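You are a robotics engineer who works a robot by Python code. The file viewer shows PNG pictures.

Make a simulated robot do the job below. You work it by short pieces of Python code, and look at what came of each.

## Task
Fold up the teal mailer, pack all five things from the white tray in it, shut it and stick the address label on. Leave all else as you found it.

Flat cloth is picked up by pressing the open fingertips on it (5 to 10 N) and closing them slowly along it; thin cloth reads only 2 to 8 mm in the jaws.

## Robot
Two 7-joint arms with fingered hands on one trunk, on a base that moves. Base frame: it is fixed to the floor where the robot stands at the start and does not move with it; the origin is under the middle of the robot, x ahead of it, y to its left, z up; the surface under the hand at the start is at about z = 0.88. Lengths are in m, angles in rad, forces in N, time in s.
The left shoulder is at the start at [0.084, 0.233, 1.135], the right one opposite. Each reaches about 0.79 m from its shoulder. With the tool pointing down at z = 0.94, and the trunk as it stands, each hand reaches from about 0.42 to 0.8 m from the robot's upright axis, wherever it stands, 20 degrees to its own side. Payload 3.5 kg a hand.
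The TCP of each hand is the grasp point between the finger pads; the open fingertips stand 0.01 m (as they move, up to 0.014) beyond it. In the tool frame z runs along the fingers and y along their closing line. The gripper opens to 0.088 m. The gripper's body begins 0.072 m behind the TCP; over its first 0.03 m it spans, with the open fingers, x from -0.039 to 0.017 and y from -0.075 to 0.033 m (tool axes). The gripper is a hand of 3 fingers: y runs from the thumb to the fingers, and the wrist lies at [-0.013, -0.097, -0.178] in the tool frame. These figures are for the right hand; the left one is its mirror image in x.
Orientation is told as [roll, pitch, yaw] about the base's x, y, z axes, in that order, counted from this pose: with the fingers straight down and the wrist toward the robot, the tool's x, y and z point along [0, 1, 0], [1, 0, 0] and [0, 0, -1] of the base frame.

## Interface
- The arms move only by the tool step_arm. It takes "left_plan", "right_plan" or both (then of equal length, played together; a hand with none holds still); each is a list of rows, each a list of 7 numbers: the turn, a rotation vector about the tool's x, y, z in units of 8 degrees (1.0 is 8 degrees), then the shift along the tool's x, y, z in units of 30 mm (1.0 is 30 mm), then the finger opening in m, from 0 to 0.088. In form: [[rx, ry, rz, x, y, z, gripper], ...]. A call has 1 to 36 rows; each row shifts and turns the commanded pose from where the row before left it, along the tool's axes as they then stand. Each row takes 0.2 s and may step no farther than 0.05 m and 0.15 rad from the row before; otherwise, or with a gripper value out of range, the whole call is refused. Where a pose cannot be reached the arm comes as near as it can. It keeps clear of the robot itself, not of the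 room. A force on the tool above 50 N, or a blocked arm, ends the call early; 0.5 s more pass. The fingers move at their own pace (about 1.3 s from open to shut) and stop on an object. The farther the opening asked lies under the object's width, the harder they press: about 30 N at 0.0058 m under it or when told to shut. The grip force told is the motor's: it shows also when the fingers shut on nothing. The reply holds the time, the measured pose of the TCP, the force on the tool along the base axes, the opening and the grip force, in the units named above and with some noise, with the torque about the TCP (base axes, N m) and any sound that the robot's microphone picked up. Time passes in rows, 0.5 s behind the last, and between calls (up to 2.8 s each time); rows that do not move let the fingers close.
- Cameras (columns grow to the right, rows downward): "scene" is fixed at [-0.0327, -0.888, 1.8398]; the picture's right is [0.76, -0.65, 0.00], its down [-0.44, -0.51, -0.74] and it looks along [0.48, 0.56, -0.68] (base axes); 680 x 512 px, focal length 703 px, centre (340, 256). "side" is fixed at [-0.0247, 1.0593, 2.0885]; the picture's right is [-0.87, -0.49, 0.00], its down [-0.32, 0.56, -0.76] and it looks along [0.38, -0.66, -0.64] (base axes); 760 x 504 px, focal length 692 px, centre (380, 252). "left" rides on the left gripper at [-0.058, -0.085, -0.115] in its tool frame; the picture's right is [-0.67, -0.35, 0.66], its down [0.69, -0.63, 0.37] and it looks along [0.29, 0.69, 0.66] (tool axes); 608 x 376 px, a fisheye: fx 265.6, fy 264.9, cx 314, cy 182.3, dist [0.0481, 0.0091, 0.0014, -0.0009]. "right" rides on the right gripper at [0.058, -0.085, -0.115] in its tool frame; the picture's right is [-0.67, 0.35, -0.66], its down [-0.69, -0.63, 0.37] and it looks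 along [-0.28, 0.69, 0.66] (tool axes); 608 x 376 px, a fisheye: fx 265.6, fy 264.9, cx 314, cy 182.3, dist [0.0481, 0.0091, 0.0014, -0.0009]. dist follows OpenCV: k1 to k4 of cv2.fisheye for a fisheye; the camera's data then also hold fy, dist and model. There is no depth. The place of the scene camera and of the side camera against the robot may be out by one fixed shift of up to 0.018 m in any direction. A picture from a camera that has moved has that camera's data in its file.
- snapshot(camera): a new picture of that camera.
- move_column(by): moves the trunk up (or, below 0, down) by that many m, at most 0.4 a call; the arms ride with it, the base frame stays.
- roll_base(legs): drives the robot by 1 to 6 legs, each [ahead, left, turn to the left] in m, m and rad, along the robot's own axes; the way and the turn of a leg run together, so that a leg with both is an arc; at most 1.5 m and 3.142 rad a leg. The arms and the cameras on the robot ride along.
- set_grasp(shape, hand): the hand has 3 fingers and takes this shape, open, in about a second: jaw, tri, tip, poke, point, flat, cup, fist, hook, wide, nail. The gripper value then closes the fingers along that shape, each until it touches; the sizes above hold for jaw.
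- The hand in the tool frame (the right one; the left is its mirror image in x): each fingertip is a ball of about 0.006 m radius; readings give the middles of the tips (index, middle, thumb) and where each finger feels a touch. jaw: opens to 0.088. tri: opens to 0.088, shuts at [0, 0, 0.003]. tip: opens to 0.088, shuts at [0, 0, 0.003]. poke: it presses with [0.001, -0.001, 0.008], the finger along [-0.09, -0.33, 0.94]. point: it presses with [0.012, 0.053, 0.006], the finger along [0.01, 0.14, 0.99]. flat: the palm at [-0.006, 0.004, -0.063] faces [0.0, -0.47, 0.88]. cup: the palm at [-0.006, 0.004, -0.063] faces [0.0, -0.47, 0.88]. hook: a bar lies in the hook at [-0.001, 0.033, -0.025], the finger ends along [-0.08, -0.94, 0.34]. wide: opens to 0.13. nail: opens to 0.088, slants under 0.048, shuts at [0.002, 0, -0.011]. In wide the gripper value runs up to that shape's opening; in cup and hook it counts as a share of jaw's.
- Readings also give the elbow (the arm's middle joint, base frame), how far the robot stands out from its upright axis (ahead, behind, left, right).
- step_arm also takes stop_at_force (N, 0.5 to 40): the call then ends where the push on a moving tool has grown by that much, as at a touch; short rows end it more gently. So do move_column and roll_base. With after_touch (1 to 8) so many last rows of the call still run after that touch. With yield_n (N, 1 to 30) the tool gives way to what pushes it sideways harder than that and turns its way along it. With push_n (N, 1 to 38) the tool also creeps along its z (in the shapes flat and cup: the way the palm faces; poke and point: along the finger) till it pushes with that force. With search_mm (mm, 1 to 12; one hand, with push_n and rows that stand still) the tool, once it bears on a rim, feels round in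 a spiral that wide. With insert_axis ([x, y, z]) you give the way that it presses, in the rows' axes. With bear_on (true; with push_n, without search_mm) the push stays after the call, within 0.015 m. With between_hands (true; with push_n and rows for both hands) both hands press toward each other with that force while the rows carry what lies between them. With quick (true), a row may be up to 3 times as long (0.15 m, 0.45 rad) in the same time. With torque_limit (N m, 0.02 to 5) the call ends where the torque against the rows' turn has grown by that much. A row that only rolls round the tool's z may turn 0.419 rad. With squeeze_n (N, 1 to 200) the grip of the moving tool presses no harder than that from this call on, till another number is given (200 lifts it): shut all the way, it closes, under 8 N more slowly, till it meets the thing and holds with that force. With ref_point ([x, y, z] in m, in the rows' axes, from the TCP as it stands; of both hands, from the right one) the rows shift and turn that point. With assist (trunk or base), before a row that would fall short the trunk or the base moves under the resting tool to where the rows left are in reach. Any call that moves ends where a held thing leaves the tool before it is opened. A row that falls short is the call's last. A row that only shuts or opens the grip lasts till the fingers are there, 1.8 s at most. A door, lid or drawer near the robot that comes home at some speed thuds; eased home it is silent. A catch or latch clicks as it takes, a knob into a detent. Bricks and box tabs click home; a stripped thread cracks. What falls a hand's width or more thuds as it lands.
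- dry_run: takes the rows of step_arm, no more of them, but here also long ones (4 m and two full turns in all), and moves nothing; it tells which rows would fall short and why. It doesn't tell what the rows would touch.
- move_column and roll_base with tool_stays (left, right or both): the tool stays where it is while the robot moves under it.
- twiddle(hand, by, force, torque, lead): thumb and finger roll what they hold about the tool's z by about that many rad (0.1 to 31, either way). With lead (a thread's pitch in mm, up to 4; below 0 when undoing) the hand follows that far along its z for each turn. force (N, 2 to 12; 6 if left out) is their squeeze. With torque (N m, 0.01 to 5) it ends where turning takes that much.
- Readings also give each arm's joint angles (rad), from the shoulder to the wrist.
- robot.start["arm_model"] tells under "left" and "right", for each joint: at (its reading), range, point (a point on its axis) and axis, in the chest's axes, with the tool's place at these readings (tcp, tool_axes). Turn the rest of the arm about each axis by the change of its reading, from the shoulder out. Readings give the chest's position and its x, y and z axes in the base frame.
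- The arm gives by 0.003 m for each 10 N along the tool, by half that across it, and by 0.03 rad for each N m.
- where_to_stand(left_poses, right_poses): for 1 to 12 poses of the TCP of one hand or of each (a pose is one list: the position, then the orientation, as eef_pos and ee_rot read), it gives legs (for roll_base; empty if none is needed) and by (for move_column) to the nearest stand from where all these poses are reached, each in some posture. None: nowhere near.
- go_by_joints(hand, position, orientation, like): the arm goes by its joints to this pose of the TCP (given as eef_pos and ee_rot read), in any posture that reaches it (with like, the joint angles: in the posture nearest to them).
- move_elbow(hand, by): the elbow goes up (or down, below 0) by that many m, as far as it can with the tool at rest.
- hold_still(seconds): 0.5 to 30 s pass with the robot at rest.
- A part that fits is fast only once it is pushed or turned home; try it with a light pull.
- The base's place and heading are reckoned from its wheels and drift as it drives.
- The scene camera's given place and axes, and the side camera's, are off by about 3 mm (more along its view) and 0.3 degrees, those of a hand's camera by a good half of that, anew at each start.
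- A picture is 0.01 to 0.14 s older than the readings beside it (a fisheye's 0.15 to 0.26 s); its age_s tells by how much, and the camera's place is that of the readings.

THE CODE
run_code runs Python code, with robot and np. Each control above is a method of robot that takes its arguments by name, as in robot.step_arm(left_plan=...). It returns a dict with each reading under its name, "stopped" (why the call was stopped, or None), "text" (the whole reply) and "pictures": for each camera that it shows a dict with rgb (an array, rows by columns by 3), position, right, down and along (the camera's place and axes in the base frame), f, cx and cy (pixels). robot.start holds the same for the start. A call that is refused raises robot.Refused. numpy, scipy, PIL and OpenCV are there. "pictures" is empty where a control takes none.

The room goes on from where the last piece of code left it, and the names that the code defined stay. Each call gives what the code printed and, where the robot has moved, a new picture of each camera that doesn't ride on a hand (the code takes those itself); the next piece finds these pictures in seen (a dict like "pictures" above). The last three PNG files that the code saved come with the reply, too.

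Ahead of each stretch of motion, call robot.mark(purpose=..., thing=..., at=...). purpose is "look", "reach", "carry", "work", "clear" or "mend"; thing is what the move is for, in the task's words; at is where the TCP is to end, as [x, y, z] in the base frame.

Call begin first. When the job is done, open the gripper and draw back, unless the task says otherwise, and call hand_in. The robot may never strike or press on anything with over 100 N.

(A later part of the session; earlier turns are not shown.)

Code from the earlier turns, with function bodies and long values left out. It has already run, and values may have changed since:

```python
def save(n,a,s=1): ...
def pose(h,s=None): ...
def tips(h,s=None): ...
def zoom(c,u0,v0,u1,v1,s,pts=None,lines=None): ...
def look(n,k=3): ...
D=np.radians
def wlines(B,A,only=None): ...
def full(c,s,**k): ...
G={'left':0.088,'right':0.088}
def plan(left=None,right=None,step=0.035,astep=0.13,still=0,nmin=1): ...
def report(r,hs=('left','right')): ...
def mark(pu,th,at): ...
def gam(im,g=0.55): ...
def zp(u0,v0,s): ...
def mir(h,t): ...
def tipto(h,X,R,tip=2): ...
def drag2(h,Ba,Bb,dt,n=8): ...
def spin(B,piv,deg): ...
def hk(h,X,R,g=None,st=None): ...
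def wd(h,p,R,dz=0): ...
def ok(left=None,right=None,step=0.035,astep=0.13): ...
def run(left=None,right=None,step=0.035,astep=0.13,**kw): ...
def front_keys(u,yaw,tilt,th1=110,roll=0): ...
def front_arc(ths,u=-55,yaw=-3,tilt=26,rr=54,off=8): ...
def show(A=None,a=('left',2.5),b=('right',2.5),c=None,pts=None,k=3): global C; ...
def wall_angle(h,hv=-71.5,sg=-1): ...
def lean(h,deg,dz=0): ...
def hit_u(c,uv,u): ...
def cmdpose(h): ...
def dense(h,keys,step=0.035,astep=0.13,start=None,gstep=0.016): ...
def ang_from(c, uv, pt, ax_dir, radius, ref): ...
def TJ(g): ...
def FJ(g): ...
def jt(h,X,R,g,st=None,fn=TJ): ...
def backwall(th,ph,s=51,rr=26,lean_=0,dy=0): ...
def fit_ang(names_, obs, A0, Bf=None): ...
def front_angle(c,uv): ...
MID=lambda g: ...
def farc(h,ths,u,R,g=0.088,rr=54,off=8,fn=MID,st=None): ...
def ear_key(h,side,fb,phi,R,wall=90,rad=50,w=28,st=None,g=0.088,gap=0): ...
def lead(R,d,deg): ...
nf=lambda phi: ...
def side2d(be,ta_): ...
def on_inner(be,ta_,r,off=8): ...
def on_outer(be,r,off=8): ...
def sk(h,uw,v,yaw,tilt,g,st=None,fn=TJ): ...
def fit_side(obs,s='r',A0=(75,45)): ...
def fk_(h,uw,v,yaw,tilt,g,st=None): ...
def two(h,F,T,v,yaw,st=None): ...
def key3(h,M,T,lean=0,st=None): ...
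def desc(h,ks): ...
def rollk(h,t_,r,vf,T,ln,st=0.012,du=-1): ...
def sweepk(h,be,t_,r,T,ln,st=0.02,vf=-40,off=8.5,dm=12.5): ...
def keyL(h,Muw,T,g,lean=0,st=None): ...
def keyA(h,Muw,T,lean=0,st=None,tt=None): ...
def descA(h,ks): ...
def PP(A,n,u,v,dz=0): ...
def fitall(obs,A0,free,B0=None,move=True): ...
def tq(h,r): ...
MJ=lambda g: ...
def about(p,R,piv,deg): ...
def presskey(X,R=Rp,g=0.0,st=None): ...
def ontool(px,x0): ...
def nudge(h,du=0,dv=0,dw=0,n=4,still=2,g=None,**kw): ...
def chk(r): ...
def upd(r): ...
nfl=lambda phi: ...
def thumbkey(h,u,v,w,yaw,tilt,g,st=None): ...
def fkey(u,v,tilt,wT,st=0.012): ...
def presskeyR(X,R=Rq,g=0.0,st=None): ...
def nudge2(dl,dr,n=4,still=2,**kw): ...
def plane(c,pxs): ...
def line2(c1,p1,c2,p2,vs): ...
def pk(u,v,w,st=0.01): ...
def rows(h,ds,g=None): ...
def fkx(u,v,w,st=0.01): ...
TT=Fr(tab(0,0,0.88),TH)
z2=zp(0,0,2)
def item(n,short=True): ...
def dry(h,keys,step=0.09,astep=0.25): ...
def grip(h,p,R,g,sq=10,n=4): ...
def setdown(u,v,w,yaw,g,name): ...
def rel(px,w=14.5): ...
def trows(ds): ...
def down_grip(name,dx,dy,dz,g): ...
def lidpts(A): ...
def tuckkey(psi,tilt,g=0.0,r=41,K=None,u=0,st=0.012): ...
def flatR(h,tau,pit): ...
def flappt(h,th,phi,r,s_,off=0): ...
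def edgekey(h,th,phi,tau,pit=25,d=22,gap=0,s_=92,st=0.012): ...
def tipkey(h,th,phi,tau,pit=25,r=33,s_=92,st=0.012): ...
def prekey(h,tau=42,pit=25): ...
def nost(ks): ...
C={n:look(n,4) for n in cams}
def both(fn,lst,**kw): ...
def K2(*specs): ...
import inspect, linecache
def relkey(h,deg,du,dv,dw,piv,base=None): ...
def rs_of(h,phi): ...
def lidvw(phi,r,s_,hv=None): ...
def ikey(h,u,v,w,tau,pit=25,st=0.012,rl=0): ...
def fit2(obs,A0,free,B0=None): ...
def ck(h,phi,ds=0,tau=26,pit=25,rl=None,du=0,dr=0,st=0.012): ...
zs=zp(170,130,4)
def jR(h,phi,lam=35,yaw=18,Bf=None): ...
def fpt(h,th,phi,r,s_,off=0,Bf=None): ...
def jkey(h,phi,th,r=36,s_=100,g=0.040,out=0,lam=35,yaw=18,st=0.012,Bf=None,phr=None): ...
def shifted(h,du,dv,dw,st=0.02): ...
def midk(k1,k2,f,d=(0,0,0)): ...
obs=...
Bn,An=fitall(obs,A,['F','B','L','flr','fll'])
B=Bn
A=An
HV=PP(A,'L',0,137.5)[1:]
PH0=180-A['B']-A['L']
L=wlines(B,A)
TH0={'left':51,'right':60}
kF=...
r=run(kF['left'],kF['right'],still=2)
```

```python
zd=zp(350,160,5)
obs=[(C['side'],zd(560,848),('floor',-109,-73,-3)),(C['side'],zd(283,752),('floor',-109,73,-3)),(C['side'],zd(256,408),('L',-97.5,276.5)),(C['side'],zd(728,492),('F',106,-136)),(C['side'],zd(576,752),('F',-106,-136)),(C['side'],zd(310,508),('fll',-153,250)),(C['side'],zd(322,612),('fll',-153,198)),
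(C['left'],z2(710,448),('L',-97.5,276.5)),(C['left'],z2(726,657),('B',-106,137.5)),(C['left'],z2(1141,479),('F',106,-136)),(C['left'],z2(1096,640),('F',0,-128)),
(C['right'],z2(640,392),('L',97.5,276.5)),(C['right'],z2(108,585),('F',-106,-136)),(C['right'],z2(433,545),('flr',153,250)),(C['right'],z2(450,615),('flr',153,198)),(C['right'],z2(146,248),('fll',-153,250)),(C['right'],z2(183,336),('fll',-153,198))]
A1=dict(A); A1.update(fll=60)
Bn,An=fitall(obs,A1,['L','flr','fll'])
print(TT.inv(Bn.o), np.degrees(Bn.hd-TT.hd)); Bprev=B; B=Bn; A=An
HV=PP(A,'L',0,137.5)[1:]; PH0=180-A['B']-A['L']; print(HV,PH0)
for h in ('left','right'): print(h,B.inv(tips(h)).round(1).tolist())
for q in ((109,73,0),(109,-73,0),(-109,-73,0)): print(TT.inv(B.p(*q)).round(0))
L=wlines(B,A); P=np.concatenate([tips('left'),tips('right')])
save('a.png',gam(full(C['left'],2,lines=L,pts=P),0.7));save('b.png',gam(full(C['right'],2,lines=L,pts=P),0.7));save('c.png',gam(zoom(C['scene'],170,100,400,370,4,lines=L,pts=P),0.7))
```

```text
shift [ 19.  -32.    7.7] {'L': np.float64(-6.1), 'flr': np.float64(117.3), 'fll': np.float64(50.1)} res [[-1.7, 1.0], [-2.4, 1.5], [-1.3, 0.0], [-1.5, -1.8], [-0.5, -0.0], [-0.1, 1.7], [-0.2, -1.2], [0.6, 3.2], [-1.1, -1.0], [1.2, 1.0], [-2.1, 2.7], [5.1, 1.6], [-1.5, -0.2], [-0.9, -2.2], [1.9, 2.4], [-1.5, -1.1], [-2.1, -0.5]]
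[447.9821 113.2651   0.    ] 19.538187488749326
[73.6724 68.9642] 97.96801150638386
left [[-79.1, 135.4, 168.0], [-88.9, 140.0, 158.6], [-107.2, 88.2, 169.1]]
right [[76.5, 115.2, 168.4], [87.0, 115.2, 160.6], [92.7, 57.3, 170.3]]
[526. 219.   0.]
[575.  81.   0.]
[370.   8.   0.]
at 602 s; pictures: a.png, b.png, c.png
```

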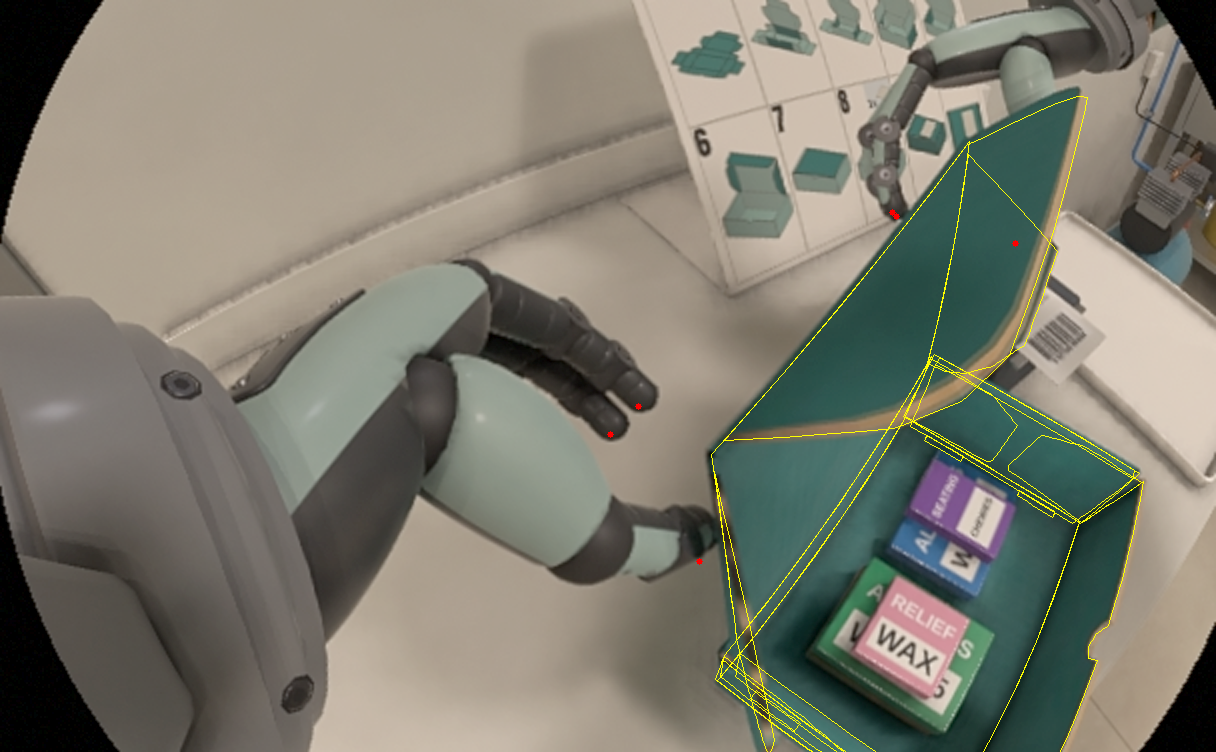

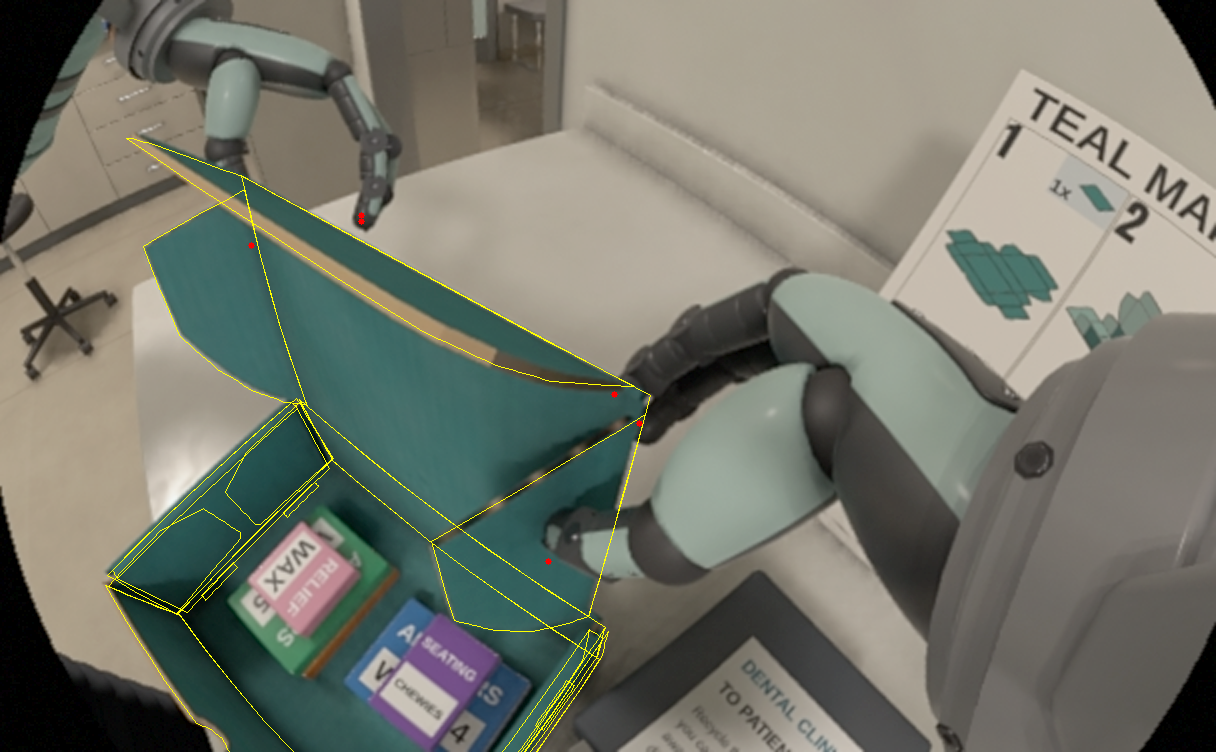

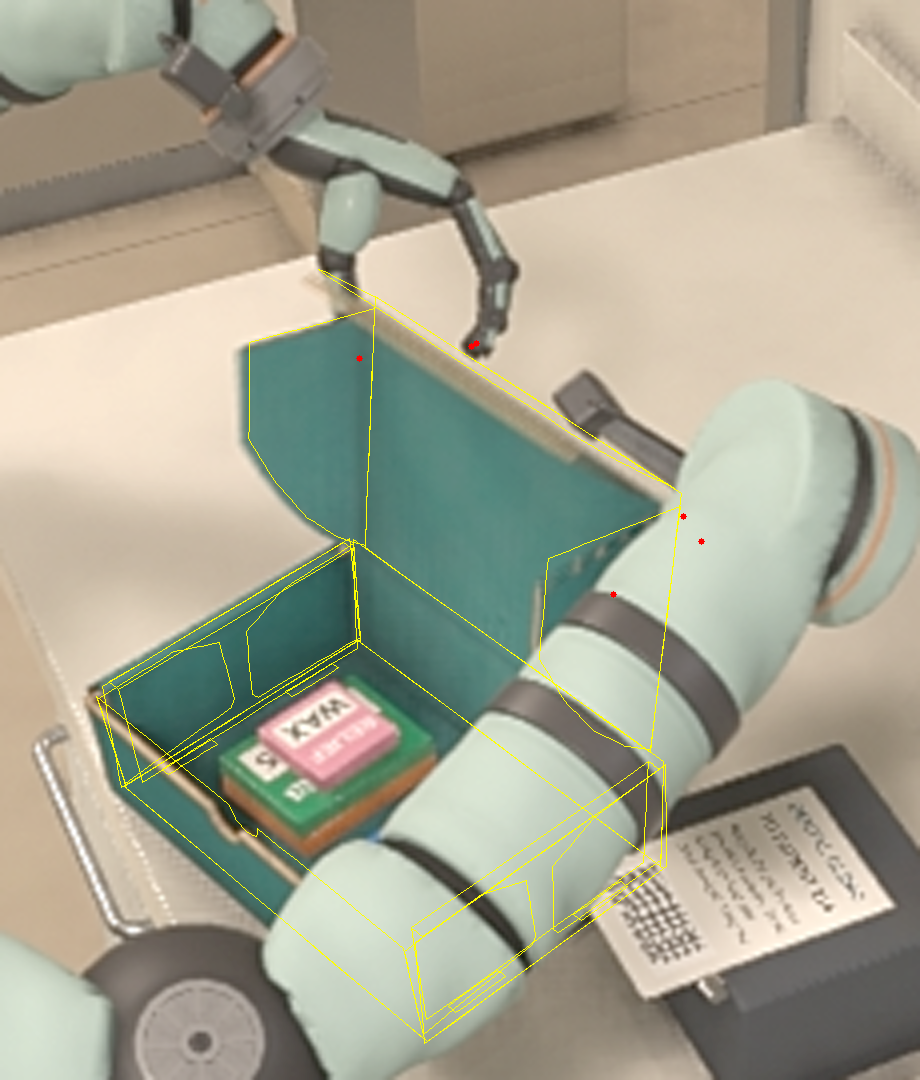

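```python
show(A,a=('left',2),b=('right',2),c=('side',350,160,530,350,5))
```

```text
at 602 s; pictures: a.png, b.png, c.png
```

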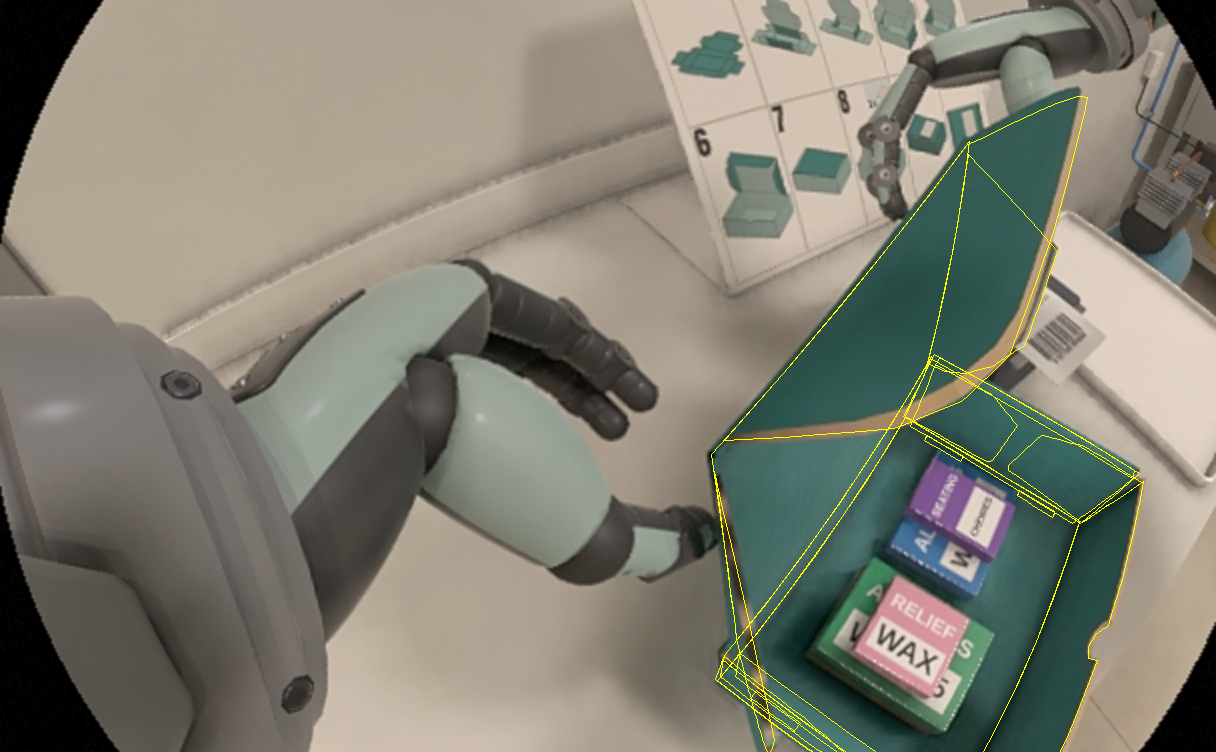

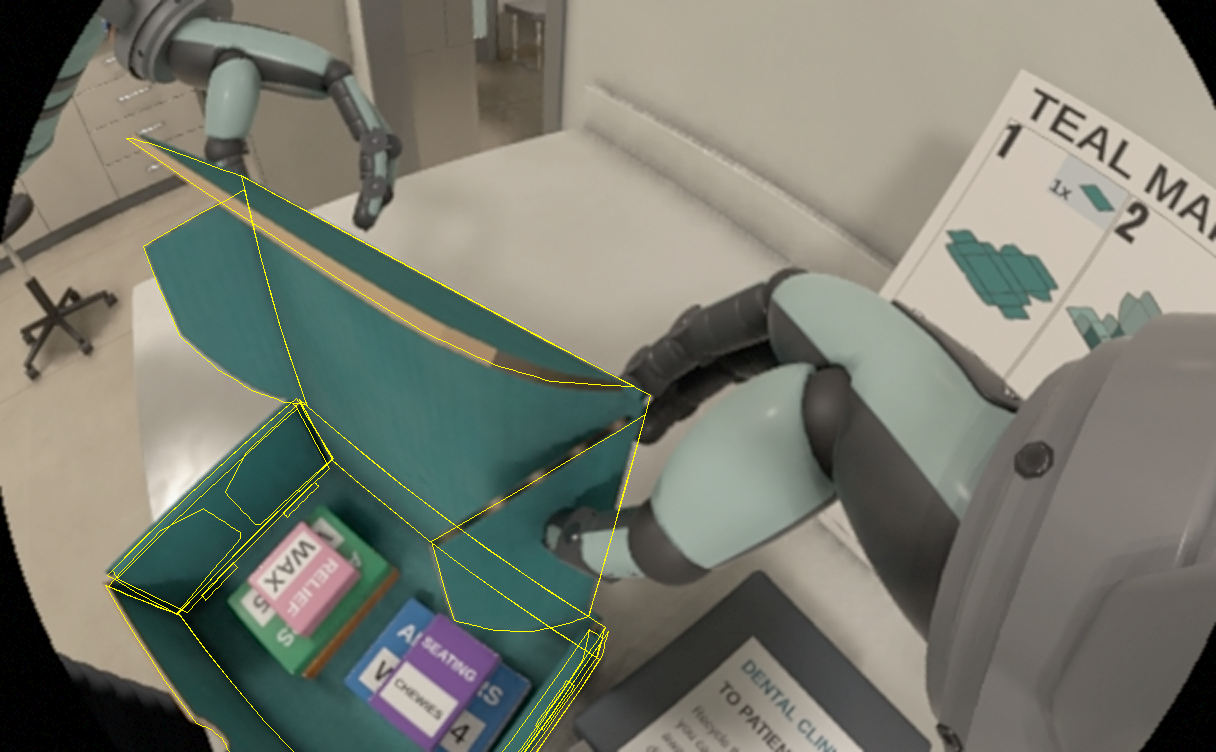

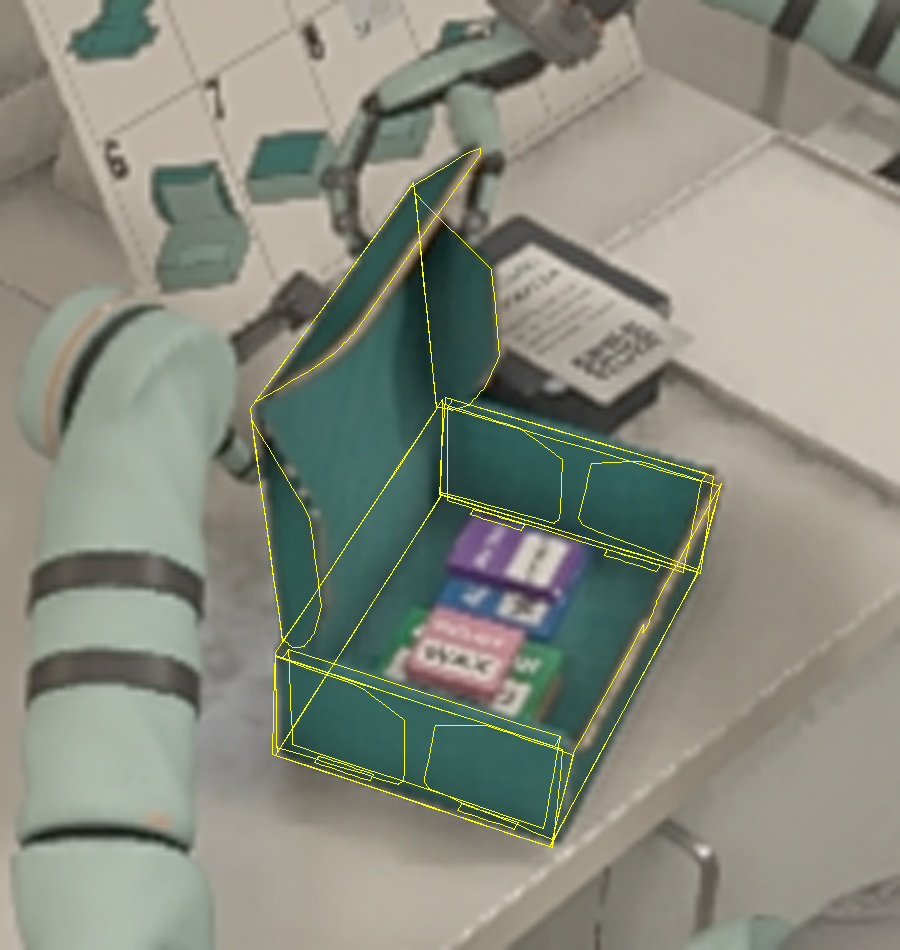

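```python
r=upd(robot.hold_still(seconds=0.5)); report(r); print(tq('left',r),tq('right',r))
show(A,a=('left',2),b=('right',2),c=('side',350,160,530,350,5))
```

```text
left tcp [-95.9 116.7 169.4] yaw -26.0 tilt -4.5 roll -36.2 F [-3.   0.9 -0.4] g 0.0382 0.1 tips [[-79.5, 136.3, 168.8], [-89.3, 140.9, 159.4], [-106.2, 93.4, 169.8]]
right tcp [ 87.   92.  169.8] yaw 10.5 tilt -4.4 roll 36.6 F [ 2.8 -1.   0.1] g 0.0376 0.0 tips [[77.1, 115.6, 168.2], [87.7, 115.5, 160.3], [90.7, 67.0, 170.1]]
  | left_mean force: [0.21, 3.97, -0.3]
  | left_touch: [-, -, [-0.0038, -0.0281, 0.0092]]
  | right_mean force: [-0.16, -3.48, -0.24]
  | right_touch: [-, -, [0.0036, -0.0215, 0.0042]]
(array([-4. ,  0.4, -0.3]), array([ 0.02,  0.01, -0.1 ])) (array([ 3.5, -0.4, -0.2]), array([ 0.03, -0.01,  0.1 ]))
at 602 s; pictures: scene, side, a.png, b.png, c.png
```

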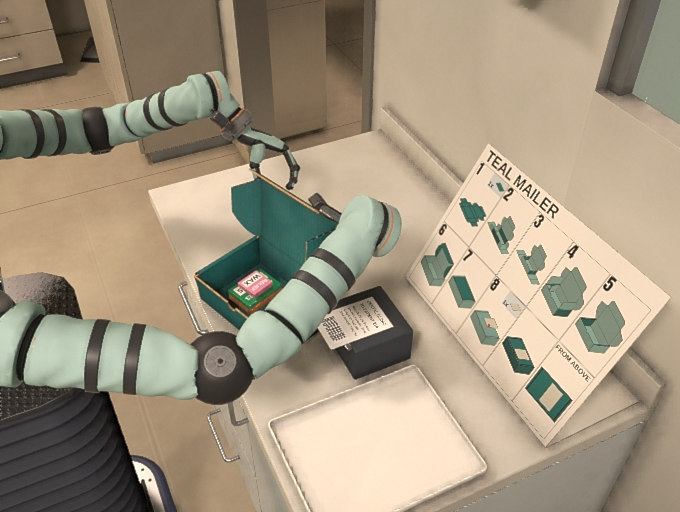

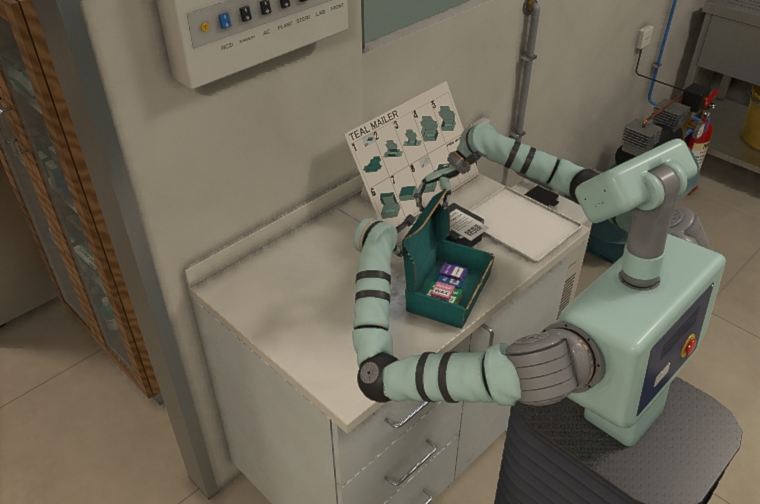

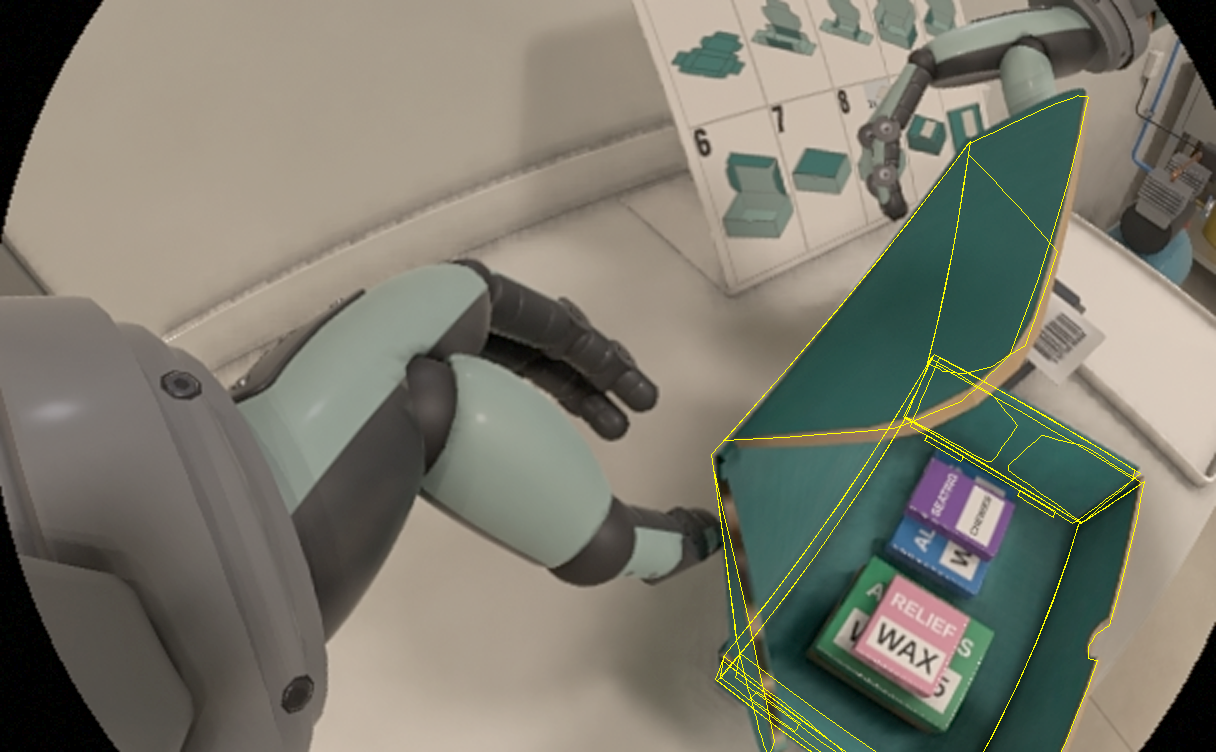

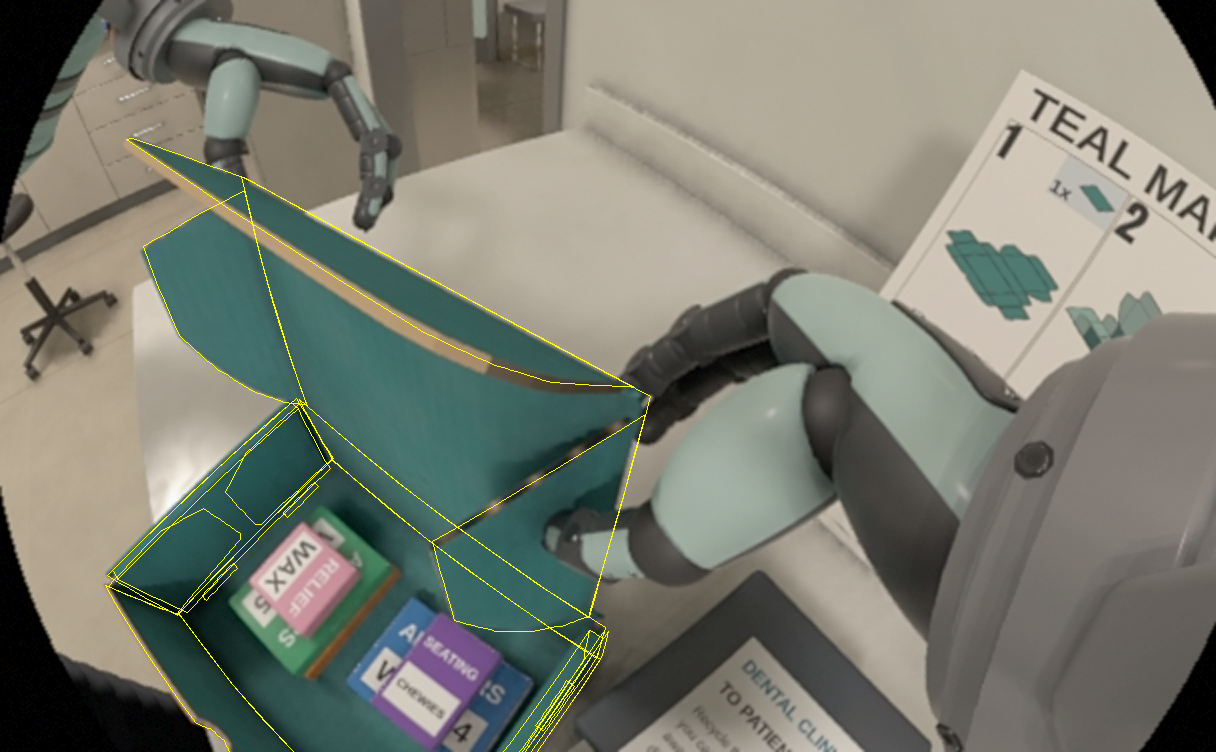

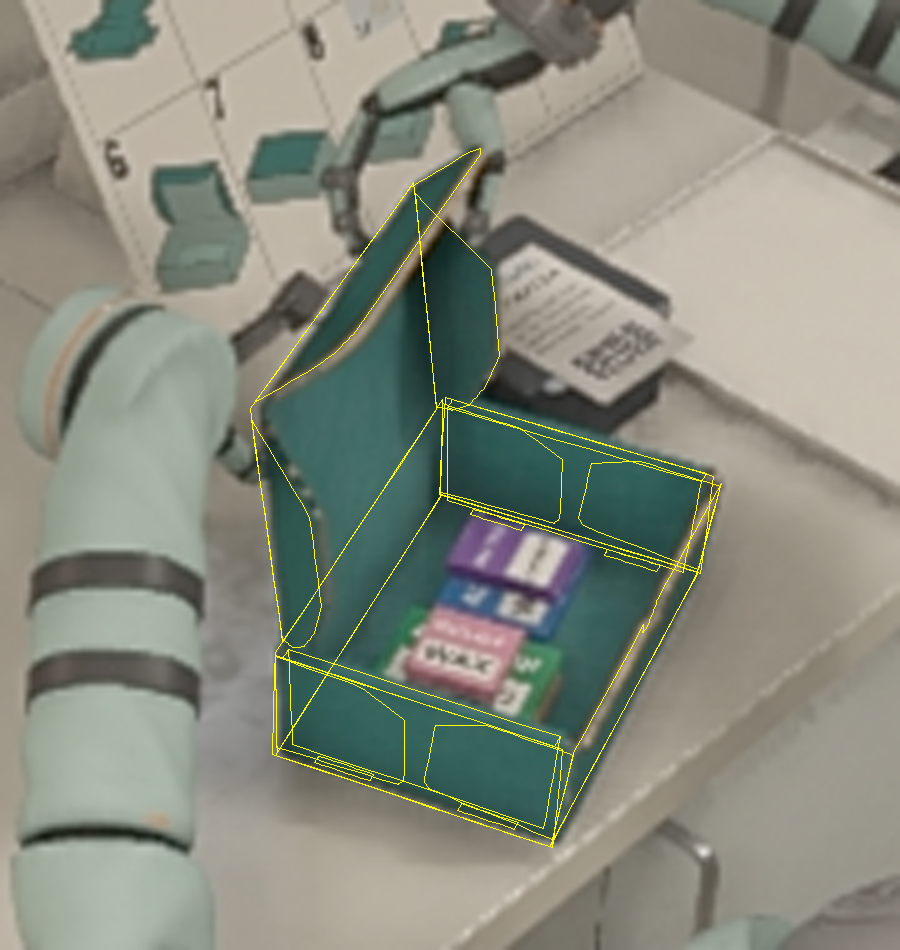

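```python
import re
ks_=sorted([k for k in linecache.cache if re.fullmatch(r'code\d+',k)],key=lambda k:int(k[4:]))
print(len(ks_))
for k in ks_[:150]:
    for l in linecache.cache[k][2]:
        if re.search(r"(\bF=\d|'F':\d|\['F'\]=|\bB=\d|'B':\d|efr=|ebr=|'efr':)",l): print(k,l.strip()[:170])
```

```text
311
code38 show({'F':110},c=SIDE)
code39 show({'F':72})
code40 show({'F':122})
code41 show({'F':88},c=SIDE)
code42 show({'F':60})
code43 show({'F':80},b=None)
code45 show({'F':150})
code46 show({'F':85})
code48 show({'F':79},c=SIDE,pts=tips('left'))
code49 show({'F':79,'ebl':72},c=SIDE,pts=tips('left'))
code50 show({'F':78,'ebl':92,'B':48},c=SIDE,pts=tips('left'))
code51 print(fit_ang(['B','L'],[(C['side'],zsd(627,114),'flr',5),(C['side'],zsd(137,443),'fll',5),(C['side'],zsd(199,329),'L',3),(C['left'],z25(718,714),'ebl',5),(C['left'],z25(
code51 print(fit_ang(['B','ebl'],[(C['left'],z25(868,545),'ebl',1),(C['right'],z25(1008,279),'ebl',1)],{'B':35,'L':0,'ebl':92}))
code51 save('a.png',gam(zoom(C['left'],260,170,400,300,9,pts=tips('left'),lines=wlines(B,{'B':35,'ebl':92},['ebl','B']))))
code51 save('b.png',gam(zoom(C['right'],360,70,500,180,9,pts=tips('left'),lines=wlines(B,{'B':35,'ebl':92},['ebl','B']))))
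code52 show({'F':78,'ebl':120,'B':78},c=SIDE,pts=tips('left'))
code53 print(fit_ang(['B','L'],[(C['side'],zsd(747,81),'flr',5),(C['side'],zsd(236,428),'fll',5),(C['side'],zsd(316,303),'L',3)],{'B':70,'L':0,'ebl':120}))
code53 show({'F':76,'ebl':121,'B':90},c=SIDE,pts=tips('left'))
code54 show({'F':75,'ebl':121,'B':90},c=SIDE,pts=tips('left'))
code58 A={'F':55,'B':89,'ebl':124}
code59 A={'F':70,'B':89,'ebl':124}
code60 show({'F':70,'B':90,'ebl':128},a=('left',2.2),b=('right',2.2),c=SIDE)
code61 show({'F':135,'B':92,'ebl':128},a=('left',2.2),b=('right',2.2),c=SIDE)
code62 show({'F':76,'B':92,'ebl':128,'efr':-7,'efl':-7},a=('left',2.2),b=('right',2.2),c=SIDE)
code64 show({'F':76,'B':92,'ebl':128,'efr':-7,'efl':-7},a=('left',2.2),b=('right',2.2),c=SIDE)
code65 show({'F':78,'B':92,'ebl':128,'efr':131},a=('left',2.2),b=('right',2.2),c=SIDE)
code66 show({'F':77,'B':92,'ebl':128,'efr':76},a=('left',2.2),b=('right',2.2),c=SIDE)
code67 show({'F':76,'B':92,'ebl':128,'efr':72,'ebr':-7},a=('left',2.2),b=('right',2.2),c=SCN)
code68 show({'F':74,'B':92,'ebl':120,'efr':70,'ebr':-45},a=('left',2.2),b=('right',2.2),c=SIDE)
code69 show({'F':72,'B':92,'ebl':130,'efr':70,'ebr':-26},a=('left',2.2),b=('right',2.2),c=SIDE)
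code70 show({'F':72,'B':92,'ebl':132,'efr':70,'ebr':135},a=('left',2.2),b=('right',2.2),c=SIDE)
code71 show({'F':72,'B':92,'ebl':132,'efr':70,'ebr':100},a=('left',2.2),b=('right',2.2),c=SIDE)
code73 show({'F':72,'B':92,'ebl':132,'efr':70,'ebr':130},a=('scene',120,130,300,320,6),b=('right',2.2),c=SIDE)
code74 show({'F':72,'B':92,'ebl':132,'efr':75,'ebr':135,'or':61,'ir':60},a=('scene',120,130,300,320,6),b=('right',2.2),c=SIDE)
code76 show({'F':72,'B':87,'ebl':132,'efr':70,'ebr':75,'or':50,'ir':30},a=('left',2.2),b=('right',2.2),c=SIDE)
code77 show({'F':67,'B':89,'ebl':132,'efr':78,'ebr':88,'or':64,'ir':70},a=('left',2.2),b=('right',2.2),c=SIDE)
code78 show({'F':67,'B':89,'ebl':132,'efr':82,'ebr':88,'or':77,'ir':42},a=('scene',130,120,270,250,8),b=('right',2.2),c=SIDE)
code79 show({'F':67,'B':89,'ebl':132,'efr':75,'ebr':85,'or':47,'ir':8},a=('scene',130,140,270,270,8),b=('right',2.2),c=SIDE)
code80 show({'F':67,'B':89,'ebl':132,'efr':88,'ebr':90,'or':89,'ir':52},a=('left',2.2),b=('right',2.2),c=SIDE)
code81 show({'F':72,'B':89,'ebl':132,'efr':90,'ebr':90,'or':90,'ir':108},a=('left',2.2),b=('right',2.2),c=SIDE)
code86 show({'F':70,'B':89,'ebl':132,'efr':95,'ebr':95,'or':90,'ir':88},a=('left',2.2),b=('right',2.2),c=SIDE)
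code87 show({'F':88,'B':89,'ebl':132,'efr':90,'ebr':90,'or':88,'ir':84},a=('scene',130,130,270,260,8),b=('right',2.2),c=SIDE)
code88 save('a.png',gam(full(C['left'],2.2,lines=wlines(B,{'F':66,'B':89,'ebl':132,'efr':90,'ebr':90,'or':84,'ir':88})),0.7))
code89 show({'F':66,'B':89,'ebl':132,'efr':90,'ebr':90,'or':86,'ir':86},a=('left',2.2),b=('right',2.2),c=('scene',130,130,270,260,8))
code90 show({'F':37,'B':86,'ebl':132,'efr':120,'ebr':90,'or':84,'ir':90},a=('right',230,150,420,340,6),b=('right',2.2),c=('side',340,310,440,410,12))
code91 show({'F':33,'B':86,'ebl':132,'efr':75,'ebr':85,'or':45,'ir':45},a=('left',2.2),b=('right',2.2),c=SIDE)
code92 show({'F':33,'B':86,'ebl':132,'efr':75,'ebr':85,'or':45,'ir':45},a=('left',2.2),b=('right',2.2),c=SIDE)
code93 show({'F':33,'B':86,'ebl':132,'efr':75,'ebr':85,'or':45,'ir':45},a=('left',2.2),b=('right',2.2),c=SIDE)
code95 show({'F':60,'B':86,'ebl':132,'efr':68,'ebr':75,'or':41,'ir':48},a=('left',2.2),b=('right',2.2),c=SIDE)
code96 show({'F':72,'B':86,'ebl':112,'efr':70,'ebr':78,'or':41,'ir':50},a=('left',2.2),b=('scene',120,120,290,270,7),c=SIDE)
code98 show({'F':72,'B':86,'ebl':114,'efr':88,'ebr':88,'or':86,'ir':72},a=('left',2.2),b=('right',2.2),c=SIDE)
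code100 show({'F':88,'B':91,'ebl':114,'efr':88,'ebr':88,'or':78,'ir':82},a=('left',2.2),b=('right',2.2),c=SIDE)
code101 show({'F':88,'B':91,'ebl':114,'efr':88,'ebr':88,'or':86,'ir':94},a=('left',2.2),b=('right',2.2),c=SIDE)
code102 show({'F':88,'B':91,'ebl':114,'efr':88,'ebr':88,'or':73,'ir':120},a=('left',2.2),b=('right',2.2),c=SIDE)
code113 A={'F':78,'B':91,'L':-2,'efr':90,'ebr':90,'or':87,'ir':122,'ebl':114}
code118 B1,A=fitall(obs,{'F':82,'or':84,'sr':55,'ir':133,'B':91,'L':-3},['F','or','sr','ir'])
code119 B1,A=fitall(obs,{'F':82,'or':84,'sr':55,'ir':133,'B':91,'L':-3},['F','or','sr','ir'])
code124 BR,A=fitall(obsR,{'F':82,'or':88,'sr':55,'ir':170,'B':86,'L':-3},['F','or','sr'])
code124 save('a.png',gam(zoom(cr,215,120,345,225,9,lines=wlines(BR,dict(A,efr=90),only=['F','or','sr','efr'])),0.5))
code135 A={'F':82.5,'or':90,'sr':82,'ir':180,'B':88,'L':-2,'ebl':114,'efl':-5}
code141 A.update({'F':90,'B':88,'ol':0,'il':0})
at 602 s; pictures: none, as the robot has not moved
```

```python
def tkey(h,u,rc,s_,phi,phr,lam,yaw,g,st=0.012,Bf=None):
    Bf=Bf or B; R=jR(h,phr,lam,yaw,Bf); return (Bf.p(u,*lidvw(phi,rc,s_))-R@np.array([0,-(g/2+0.0062),0.002]),R,g,st)
def lidco(P,phi):
    t=B.inv(P); d=t[...,1:]-HV
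    return np.stack([t[...,0],d@np.array([-np.sin(D(phi)),-np.cos(D(phi))]), d@np.array([-np.cos(D(phi)),np.sin(D(phi))])],-1)
PH0=97; print({h:lidco(tips(h),PH0).round(1).tolist() for h in ('left','right')})
pL,RL=pose('left'); pR,RR=pose('right')
kl=[(pL-B.u*0.001,RL,0.038,0.0003),(pL-B.u*0.025-B.v*0.003,RL,0.045,0.015),tkey('left',-150,22,88,PH0,57,5,12,0.066,0.03),tkey('left',-145,24.5,86,PH0,57,5,12,0.066,0.01)]
print(dry('left',kl+[tkey('left',-112,36.5,86,PH0,57,8,14,0.066),tkey('left',-99,38,86,PH0,57,32,18,0.066)]))
for k in kl[2:]+[tkey('left',-112,36.5,86,PH0,57,8,14,0.066),tkey('left',-99,38,86,PH0,57,32,18,0.066)]:
    g=k[2]; print({n:lidco(k[0]+k[1]@mir('left',v),PH0).round(0).tolist() for n,v in dict(th=[0,-g/2-.006,.002],th30=[0,-g/2-.011,-.028],i=[.005,g/2+.006,.002],i30=[.005,g/2+.015,-.028],palm=[0.02,0,-.063],cam=[.058,-.085,-.115],body=[.017,-.075,-.072]).items()})
```

```text
{'left': [[-79.5, -50.0, 106.8], [-89.3, -55.7, 98.0], [-106.2, -7.3, 102.4]], 'right': [[77.1, -29.5, 103.6], [87.7, -30.4, 95.8], [90.7, 18.9, 99.5]]}
every row is in reach
{'th': [-150.0, 22.0, 88.0], 'th30': [-154.0, 44.0, 108.0], 'i': [-129.0, -36.0, 137.0], 'i30': [-130.0, -23.0, 166.0], 'palm': [-128.0, 38.0, 162.0], 'cam': [-113.0, 142.0, 146.0], 'body': [-147.0, 99.0, 122.0]}
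{'th': [-145.0, 24.0, 86.0], 'th30': [-149.0, 47.0, 106.0], 'i': [-124.0, -33.0, 135.0], 'i30': [-125.0, -21.0, 164.0], 'palm': [-123.0, 40.0, 160.0], 'cam': [-108.0, 145.0, 144.0], 'body': [-142.0, 101.0, 120.0]}
{'th': [-112.0, 36.0, 86.0], 'th30': [-117.0, 58.0, 106.0], 'i': [-88.0, -20.0, 135.0], 'i30': [-90.0, -9.0, 164.0], 'palm': [-92.0, 53.0, 160.0], 'cam': [-83.0, 158.0, 146.0], 'body': [-114.0, 113.0, 121.0]}
{'th': [-99.0, 38.0, 86.0], 'th30': [-116.0, 54.0, 106.0], 'i': [-71.0, -16.0, 135.0], 'i30': [-83.0, -10.0, 163.0], 'palm': [-104.0, 48.0, 164.0], 'cam': [-125.0, 152.0, 160.0], 'body': [-134.0, 104.0, 124.0]}
at 602 s; pictures: scene, side
```

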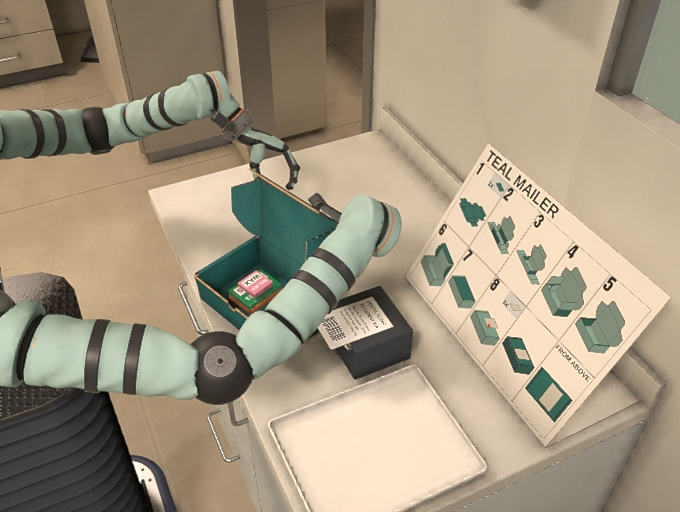

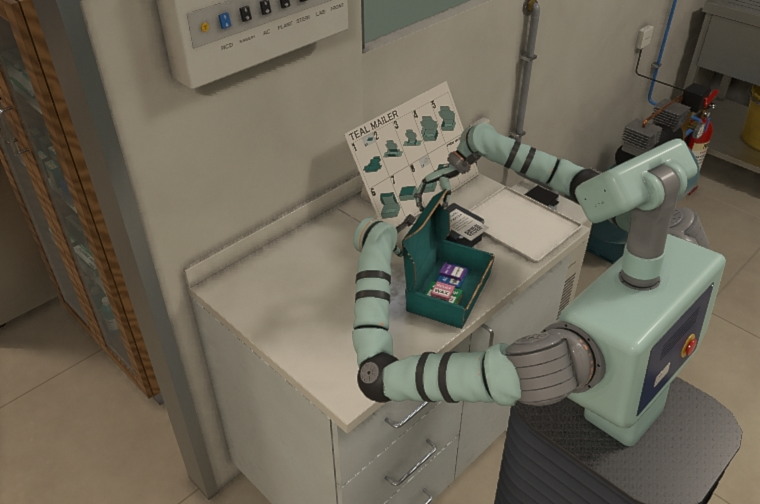

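```python
pl_l=plan(left=kl[1:],step=0.03,astep=0.13)['left_plan']
Z=lambda h,n:[[0,0,0,0,0,0,G[h]]]*n
rr=rows('right',[(3,0,0),(4.5,0.3,0),(4.5,0.5,0),(4,0.7,0)])
pl={'left_plan':Z('left',3)+pl_l+[[0,0,0,0,0,0,0.066]]*2}; pl['right_plan']=rr+Z('right',len(pl['left_plan'])-4)
mark('mend','left lid flap of the teal mailer',kl[-1][0])
r=upd(robot.step_arm(**pl)); G['left']=0.066; report(r); print(tq('left',r),tq('right',r))
A.update(flr=80,fll=50)
show(A,a=('left',2),b=('right',2),c=('side',350,160,530,350,5))
```

```text
left tcp [-137.    90.6  179.4] yaw -13.9 tilt 32.1 roll 2.5 F [-0.2  0.6  0.3] g 0.0649 0.0 tips [[-124.0, 123.1, 197.6], [-137.5, 126.8, 198.5], [-145.0, 58.7, 155.9]]
right tcp [102.4  93.8 170.1] yaw 10.5 tilt -4.2 roll 36.7 F [1.3 1.  0.7] g 0.0362 0.1 tips [[92.6, 117.3, 168.5], [103.2, 117.2, 160.7], [105.4, 68.9, 168.1]]
  | left_mean force: [-0.06, 0.21, 0.06]
  | left_touch: [-, -, [-0.0077, -0.0422, -0.029]]
  | right_mean force: [0.19, -0.89, 0.11]
  | right_touch: [-, -, [0.0032, -0.0298, 0.0102]]
  | left joints allow a turn about the tool's z of: [5.76, -1.222]
  | right joints allow a turn about the tool's z of: [1.571, -0.698]
(array([-0.2, -0. ,  0.1]), array([-0.04, -0.01,  0.  ])) (array([0.9, 0.1, 0.1]), array([-0.02,  0.04,  0.03]))
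at 606 s; pictures: scene, side, a.png, b.png, c.png
```

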